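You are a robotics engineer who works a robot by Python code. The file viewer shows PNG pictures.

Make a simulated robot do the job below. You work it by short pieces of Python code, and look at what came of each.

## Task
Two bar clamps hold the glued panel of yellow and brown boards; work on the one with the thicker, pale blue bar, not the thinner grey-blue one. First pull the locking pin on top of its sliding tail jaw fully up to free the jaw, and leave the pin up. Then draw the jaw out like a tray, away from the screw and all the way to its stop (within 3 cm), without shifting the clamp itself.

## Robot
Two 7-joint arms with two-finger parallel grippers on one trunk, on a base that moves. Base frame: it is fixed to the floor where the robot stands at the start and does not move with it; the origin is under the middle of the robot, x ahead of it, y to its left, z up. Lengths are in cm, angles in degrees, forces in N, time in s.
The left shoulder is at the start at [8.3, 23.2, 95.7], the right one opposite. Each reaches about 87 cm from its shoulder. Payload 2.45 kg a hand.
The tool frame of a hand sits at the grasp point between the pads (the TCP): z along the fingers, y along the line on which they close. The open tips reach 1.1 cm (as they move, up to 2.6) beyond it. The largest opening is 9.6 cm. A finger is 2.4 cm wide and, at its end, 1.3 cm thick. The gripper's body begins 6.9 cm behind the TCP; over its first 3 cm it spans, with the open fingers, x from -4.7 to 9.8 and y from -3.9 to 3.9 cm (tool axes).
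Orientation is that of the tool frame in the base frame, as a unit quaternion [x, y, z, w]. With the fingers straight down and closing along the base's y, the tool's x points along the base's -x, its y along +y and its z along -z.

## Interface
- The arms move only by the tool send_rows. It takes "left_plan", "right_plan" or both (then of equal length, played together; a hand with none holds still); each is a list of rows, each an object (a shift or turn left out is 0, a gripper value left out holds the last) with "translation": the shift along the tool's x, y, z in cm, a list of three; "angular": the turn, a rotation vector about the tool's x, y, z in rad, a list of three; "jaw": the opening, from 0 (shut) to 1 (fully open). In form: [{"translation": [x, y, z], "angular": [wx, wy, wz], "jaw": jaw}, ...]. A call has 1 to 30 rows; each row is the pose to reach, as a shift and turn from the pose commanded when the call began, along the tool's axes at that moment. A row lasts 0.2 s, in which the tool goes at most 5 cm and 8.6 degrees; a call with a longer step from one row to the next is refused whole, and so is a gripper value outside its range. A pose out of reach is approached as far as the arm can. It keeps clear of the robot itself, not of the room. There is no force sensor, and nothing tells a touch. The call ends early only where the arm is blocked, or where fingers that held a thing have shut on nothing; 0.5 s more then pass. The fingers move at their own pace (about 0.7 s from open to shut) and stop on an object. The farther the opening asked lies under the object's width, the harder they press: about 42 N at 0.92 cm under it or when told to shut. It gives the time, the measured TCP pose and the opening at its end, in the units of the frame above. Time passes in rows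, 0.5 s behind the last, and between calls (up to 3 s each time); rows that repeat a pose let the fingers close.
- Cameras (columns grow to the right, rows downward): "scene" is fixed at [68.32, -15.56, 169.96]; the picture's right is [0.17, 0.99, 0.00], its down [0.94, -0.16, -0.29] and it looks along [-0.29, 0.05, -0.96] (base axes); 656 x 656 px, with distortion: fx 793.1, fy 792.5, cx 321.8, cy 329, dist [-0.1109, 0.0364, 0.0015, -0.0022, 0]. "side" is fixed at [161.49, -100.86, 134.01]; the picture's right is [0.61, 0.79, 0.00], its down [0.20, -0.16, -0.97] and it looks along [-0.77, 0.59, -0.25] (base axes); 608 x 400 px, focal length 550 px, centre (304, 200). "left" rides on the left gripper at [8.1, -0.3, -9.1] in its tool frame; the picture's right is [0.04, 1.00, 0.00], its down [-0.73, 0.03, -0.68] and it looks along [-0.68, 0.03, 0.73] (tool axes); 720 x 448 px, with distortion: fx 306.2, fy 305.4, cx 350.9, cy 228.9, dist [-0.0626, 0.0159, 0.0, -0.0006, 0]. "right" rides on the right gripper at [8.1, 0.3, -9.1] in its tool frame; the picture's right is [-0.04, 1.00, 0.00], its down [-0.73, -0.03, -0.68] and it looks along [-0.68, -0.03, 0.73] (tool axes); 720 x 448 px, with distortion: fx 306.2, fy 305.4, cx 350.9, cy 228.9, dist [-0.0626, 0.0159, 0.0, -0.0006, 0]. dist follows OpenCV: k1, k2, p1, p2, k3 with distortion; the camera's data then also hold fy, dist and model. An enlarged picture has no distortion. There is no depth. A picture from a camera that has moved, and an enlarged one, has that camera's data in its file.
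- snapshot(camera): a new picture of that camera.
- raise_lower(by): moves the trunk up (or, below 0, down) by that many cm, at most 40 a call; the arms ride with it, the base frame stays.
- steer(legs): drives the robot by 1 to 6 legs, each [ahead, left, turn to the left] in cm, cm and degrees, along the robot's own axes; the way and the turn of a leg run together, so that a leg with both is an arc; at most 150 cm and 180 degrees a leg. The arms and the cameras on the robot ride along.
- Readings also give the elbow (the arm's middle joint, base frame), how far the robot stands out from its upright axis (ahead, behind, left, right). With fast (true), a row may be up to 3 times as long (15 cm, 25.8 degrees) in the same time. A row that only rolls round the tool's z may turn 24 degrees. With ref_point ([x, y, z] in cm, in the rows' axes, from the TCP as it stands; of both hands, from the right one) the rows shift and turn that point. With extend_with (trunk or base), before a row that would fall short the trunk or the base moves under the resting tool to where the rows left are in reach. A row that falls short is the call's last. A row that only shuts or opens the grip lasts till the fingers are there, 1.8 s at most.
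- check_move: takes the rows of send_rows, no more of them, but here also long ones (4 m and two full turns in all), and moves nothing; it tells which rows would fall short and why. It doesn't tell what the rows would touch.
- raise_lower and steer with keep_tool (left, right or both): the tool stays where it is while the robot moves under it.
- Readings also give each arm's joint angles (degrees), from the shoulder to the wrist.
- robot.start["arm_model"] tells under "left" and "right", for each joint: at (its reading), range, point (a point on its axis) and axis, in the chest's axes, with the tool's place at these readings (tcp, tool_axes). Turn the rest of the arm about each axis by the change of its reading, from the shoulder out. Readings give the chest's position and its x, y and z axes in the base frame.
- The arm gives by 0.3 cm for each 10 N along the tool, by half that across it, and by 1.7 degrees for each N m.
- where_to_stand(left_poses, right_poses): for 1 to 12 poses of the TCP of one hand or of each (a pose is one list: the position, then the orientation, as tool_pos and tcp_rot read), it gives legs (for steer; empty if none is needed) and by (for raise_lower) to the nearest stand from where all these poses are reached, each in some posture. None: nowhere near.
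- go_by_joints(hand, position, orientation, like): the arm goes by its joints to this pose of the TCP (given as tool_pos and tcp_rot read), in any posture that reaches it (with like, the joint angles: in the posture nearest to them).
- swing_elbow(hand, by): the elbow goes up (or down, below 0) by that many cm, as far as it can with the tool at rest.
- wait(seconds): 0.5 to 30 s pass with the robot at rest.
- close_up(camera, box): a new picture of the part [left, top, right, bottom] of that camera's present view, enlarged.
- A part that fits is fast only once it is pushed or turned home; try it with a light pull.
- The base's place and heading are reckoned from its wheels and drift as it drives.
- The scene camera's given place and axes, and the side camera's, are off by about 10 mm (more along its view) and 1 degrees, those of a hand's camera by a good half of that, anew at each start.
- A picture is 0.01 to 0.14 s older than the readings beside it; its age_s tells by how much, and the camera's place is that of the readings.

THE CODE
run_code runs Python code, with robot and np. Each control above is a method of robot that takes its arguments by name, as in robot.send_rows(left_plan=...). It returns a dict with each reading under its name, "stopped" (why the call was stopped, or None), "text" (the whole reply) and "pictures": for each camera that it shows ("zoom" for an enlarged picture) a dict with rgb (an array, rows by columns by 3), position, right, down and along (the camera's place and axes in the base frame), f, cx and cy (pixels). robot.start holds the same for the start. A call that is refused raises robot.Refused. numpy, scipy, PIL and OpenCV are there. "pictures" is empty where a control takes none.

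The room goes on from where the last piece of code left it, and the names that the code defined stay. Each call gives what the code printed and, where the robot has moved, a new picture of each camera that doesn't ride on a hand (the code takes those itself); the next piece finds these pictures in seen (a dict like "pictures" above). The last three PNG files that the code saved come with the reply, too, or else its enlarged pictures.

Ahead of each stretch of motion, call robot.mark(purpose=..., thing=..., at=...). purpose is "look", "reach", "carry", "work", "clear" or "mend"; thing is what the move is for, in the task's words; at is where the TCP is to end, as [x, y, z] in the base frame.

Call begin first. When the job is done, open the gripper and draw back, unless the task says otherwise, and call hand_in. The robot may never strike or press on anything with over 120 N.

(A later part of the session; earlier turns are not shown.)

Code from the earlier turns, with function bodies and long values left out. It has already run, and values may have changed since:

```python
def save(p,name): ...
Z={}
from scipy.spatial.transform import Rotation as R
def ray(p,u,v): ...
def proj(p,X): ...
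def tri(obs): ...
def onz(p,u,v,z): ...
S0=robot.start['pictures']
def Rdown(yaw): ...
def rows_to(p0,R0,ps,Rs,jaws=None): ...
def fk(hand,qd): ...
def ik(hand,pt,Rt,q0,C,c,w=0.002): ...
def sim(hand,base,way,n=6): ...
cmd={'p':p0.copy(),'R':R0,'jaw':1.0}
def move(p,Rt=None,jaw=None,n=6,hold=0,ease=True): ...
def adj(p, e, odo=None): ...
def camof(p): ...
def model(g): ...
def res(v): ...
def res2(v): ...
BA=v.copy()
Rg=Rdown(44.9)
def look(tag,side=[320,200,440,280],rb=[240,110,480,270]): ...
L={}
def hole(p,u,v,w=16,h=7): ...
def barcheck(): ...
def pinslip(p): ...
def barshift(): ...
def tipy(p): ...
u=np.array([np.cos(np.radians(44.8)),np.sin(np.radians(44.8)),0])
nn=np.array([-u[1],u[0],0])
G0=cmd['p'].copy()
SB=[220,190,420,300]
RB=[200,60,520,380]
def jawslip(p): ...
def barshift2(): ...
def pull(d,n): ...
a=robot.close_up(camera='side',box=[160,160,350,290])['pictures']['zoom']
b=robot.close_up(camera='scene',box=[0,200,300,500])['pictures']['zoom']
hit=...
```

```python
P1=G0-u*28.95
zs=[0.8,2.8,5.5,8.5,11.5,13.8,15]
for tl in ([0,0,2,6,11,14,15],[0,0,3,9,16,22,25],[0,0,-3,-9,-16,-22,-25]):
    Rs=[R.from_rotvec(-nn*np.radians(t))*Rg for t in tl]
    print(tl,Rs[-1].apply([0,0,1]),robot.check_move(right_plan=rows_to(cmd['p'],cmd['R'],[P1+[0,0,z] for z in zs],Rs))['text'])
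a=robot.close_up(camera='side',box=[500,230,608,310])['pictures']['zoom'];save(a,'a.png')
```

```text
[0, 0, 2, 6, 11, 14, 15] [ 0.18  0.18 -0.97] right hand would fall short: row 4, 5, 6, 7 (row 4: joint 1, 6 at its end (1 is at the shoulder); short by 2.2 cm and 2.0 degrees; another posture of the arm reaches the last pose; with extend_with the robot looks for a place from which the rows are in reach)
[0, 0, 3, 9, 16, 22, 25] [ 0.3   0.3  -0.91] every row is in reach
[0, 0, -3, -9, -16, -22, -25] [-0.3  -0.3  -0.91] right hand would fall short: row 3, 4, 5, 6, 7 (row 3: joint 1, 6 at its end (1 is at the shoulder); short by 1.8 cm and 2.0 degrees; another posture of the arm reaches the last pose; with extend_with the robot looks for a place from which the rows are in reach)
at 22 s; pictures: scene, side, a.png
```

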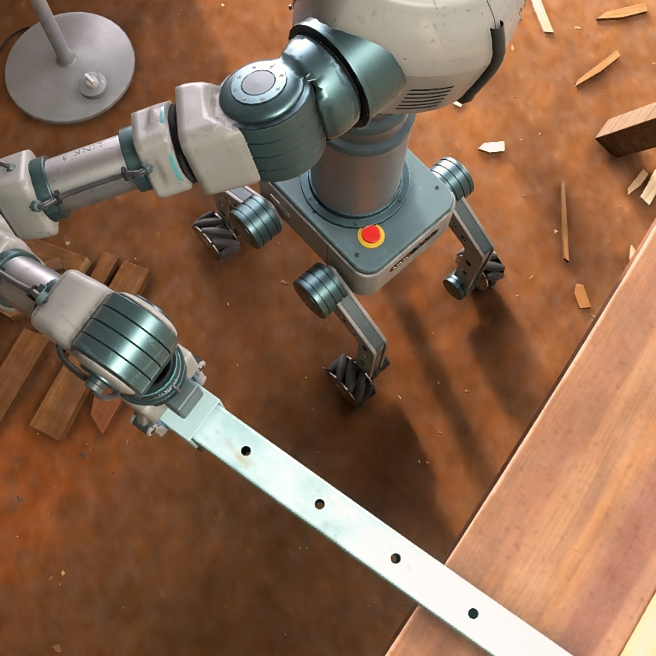

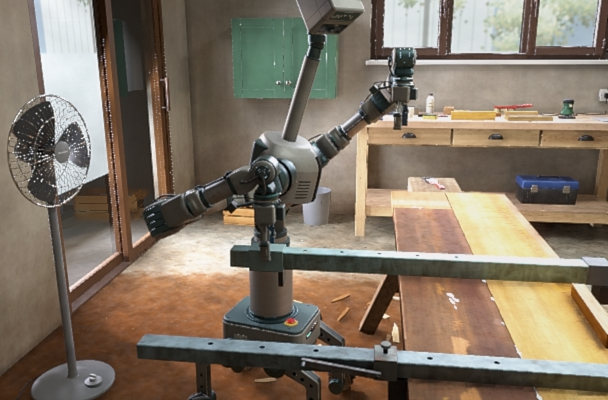

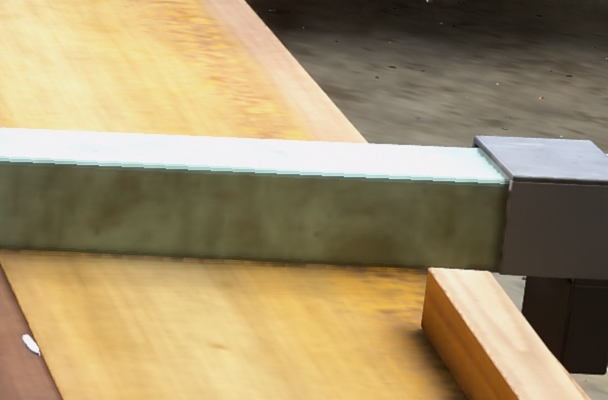

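```python
P1=G0-u*29.05
robot.mark(purpose='clear',thing='sliding tail jaw of the pale blue clamp',at=(P1+[0,0,15.2]).round(1).tolist())
r=move(P1,jaw=0.85,n=1,hold=2)
look('rel',side=SB,rb=RB);bs=barshift2();print(bs,jawslip(L['rel'][1]))
if r['right_opening']>7.5 and np.abs(bs).max()<6:
    tl=[0,0,3,9,16,22,25];Rs=[R.from_rotvec(-nn*np.radians(t))*Rg for t in tl]
    plan=rows_to(cmd['p'],cmd['R'],[P1+[0,0,z] for z in zs],Rs)
    ck=robot.check_move(right_plan=plan)['text'];print(ck)
    if 'every row' in ck:
        r=robot.send_rows(right_plan=plan);print(r['text']);cmd['p']=P1+[0,0,15];cmd['R']=Rs[-1]
F1=robot.close_up(camera='side',box=[222,220,312,290])['pictures']['zoom'];save(F1,'a.png')
F2=robot.snapshot(camera='right')['pictures']['right'];save(F2,'b.png')
F3=robot.close_up(camera='scene',box=[70,310,290,500])['pictures']['zoom'];save(F3,'c.png')
print(barshift2())
```

```text
t 22.7 stopped None cmd [ 48.45 -27.5   84.7 ] meas [ 48.29 -27.45  85.02] err [-0.16  0.05  0.32] rot err [ 0.04 -0.11 -0.13] open 8.19 [-54.9, 58.8, 102.2, 134.8, 103.2, -115.3, 2.8]
[-3.07 -0.63] (1, 3, 0.99)
every row is in reach
t: 24.6
left_tool_pos: [39.54, 30.24, 111.72]
left_tcp_rot: [-0.276, 0.961, 0.0, -0.001]
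left_opening: 9.59
left_joint angles: [147.6, 16.3, -81.1, 77.3, -53.9, 115.1, -107.5]
left_elbow: [16.12, 46.4, 117.58]
right_tool_pos: [48.32, -27.3, 100.0]
right_tcp_rot: [-0.372, 0.902, 0.082, 0.201]
right_opening: 8.19
right_joint angles: [-57.5, 61.5, 133.3, 123.4, 120.4, -114.2, 3.1]
right_elbow: [26.85, -46.64, 93.96]
right joints allow a turn about the tool's z of: [170.0, -170.0]
trunk travel left (down, up): [-12.9, 43.7]
robot x, y, heading: [3.24, 2.91, 32.2]
stands out: [49.9, 31.0, 36.9, 61.6]
chest position: [9.15, 6.13, 96.03]
chest axes: [[0.8063, 0.5053, -0.3075], [-0.5303, 0.8478, 0.0026], [0.262, 0.161, 0.9515]]
[-3.08 -0.63]
at 25 s; pictures: scene, side, a.png, b.png, c.png
```

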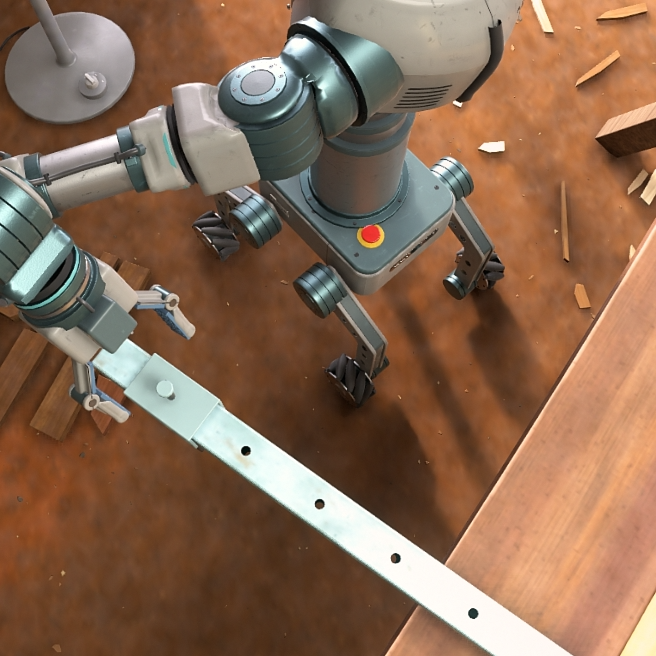

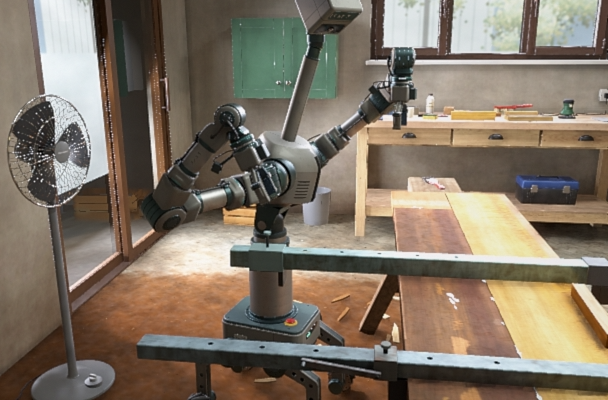

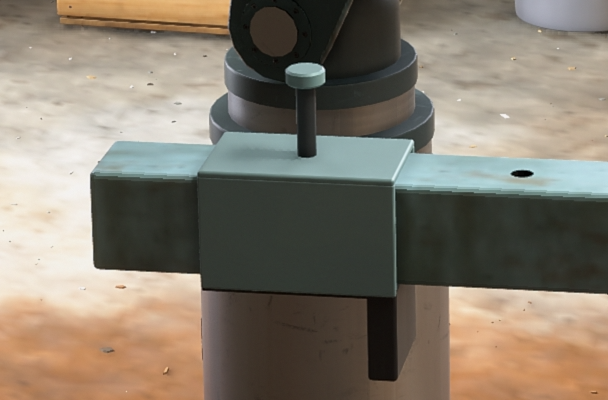

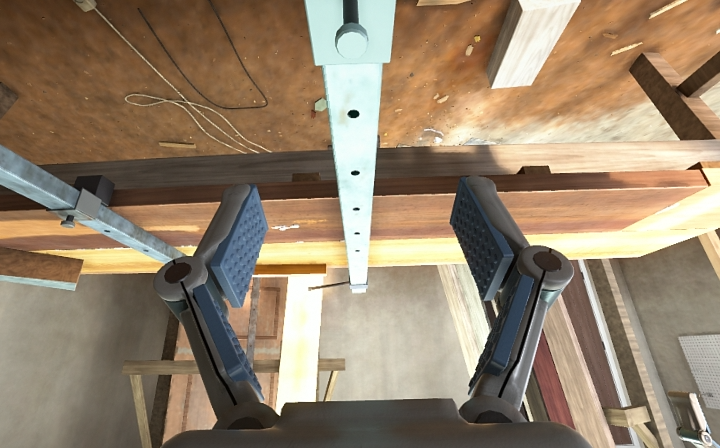

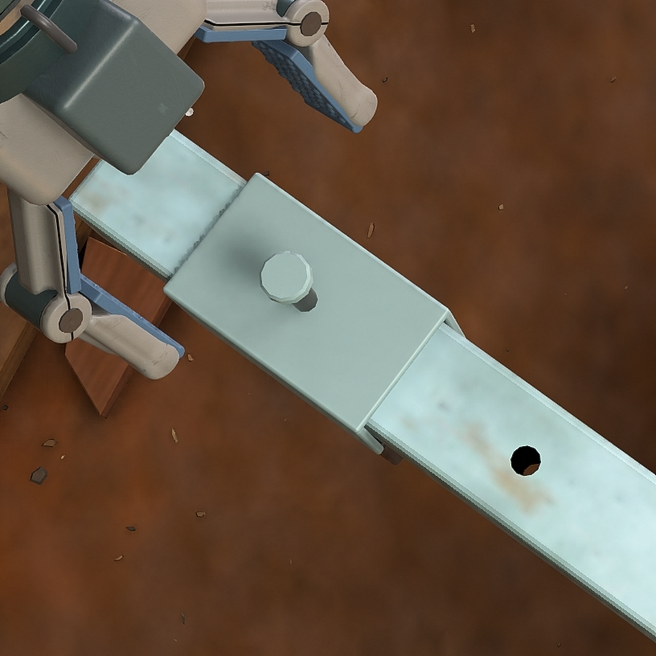

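```python
sc=lambda p:adj(p,BA[12:18],BA[36:39]);sd_=lambda p:adj(p,BA[18:24],BA[36:39])
A,_=tri([(sd_(Z['side']),306,103),(sc(Z['scene']),317,323)]);B,_=tri([(sd_(F1),306,70),(sc(F3),286,275)])
print('pin lift',B[2]-A[2],'jaw travel',(A-B)@u)
Sn=robot.snapshot(camera='scene')['pictures']['scene']
for uv in [(246,452),(320,505),(474,614)]:
    print('bar shift cm',onz(sc(Sn),*hole(Sn,*uv,8,8),85.3)-onz(sc(S0['scene']),*hole(S0['scene'],*uv,8,8),85.3))
```

```text
pin lift 2.3575406833737134 jaw travel 29.079051957313755
bar shift cm [-0.22  0.    0.  ]
bar shift cm [-0.21 -0.02  0.  ]
bar shift cm [-0.15 -0.06  0.  ]
at 25 s; pictures: none, as the robot has not moved
```

Request:
hand_in()

```text
Handed in.
```

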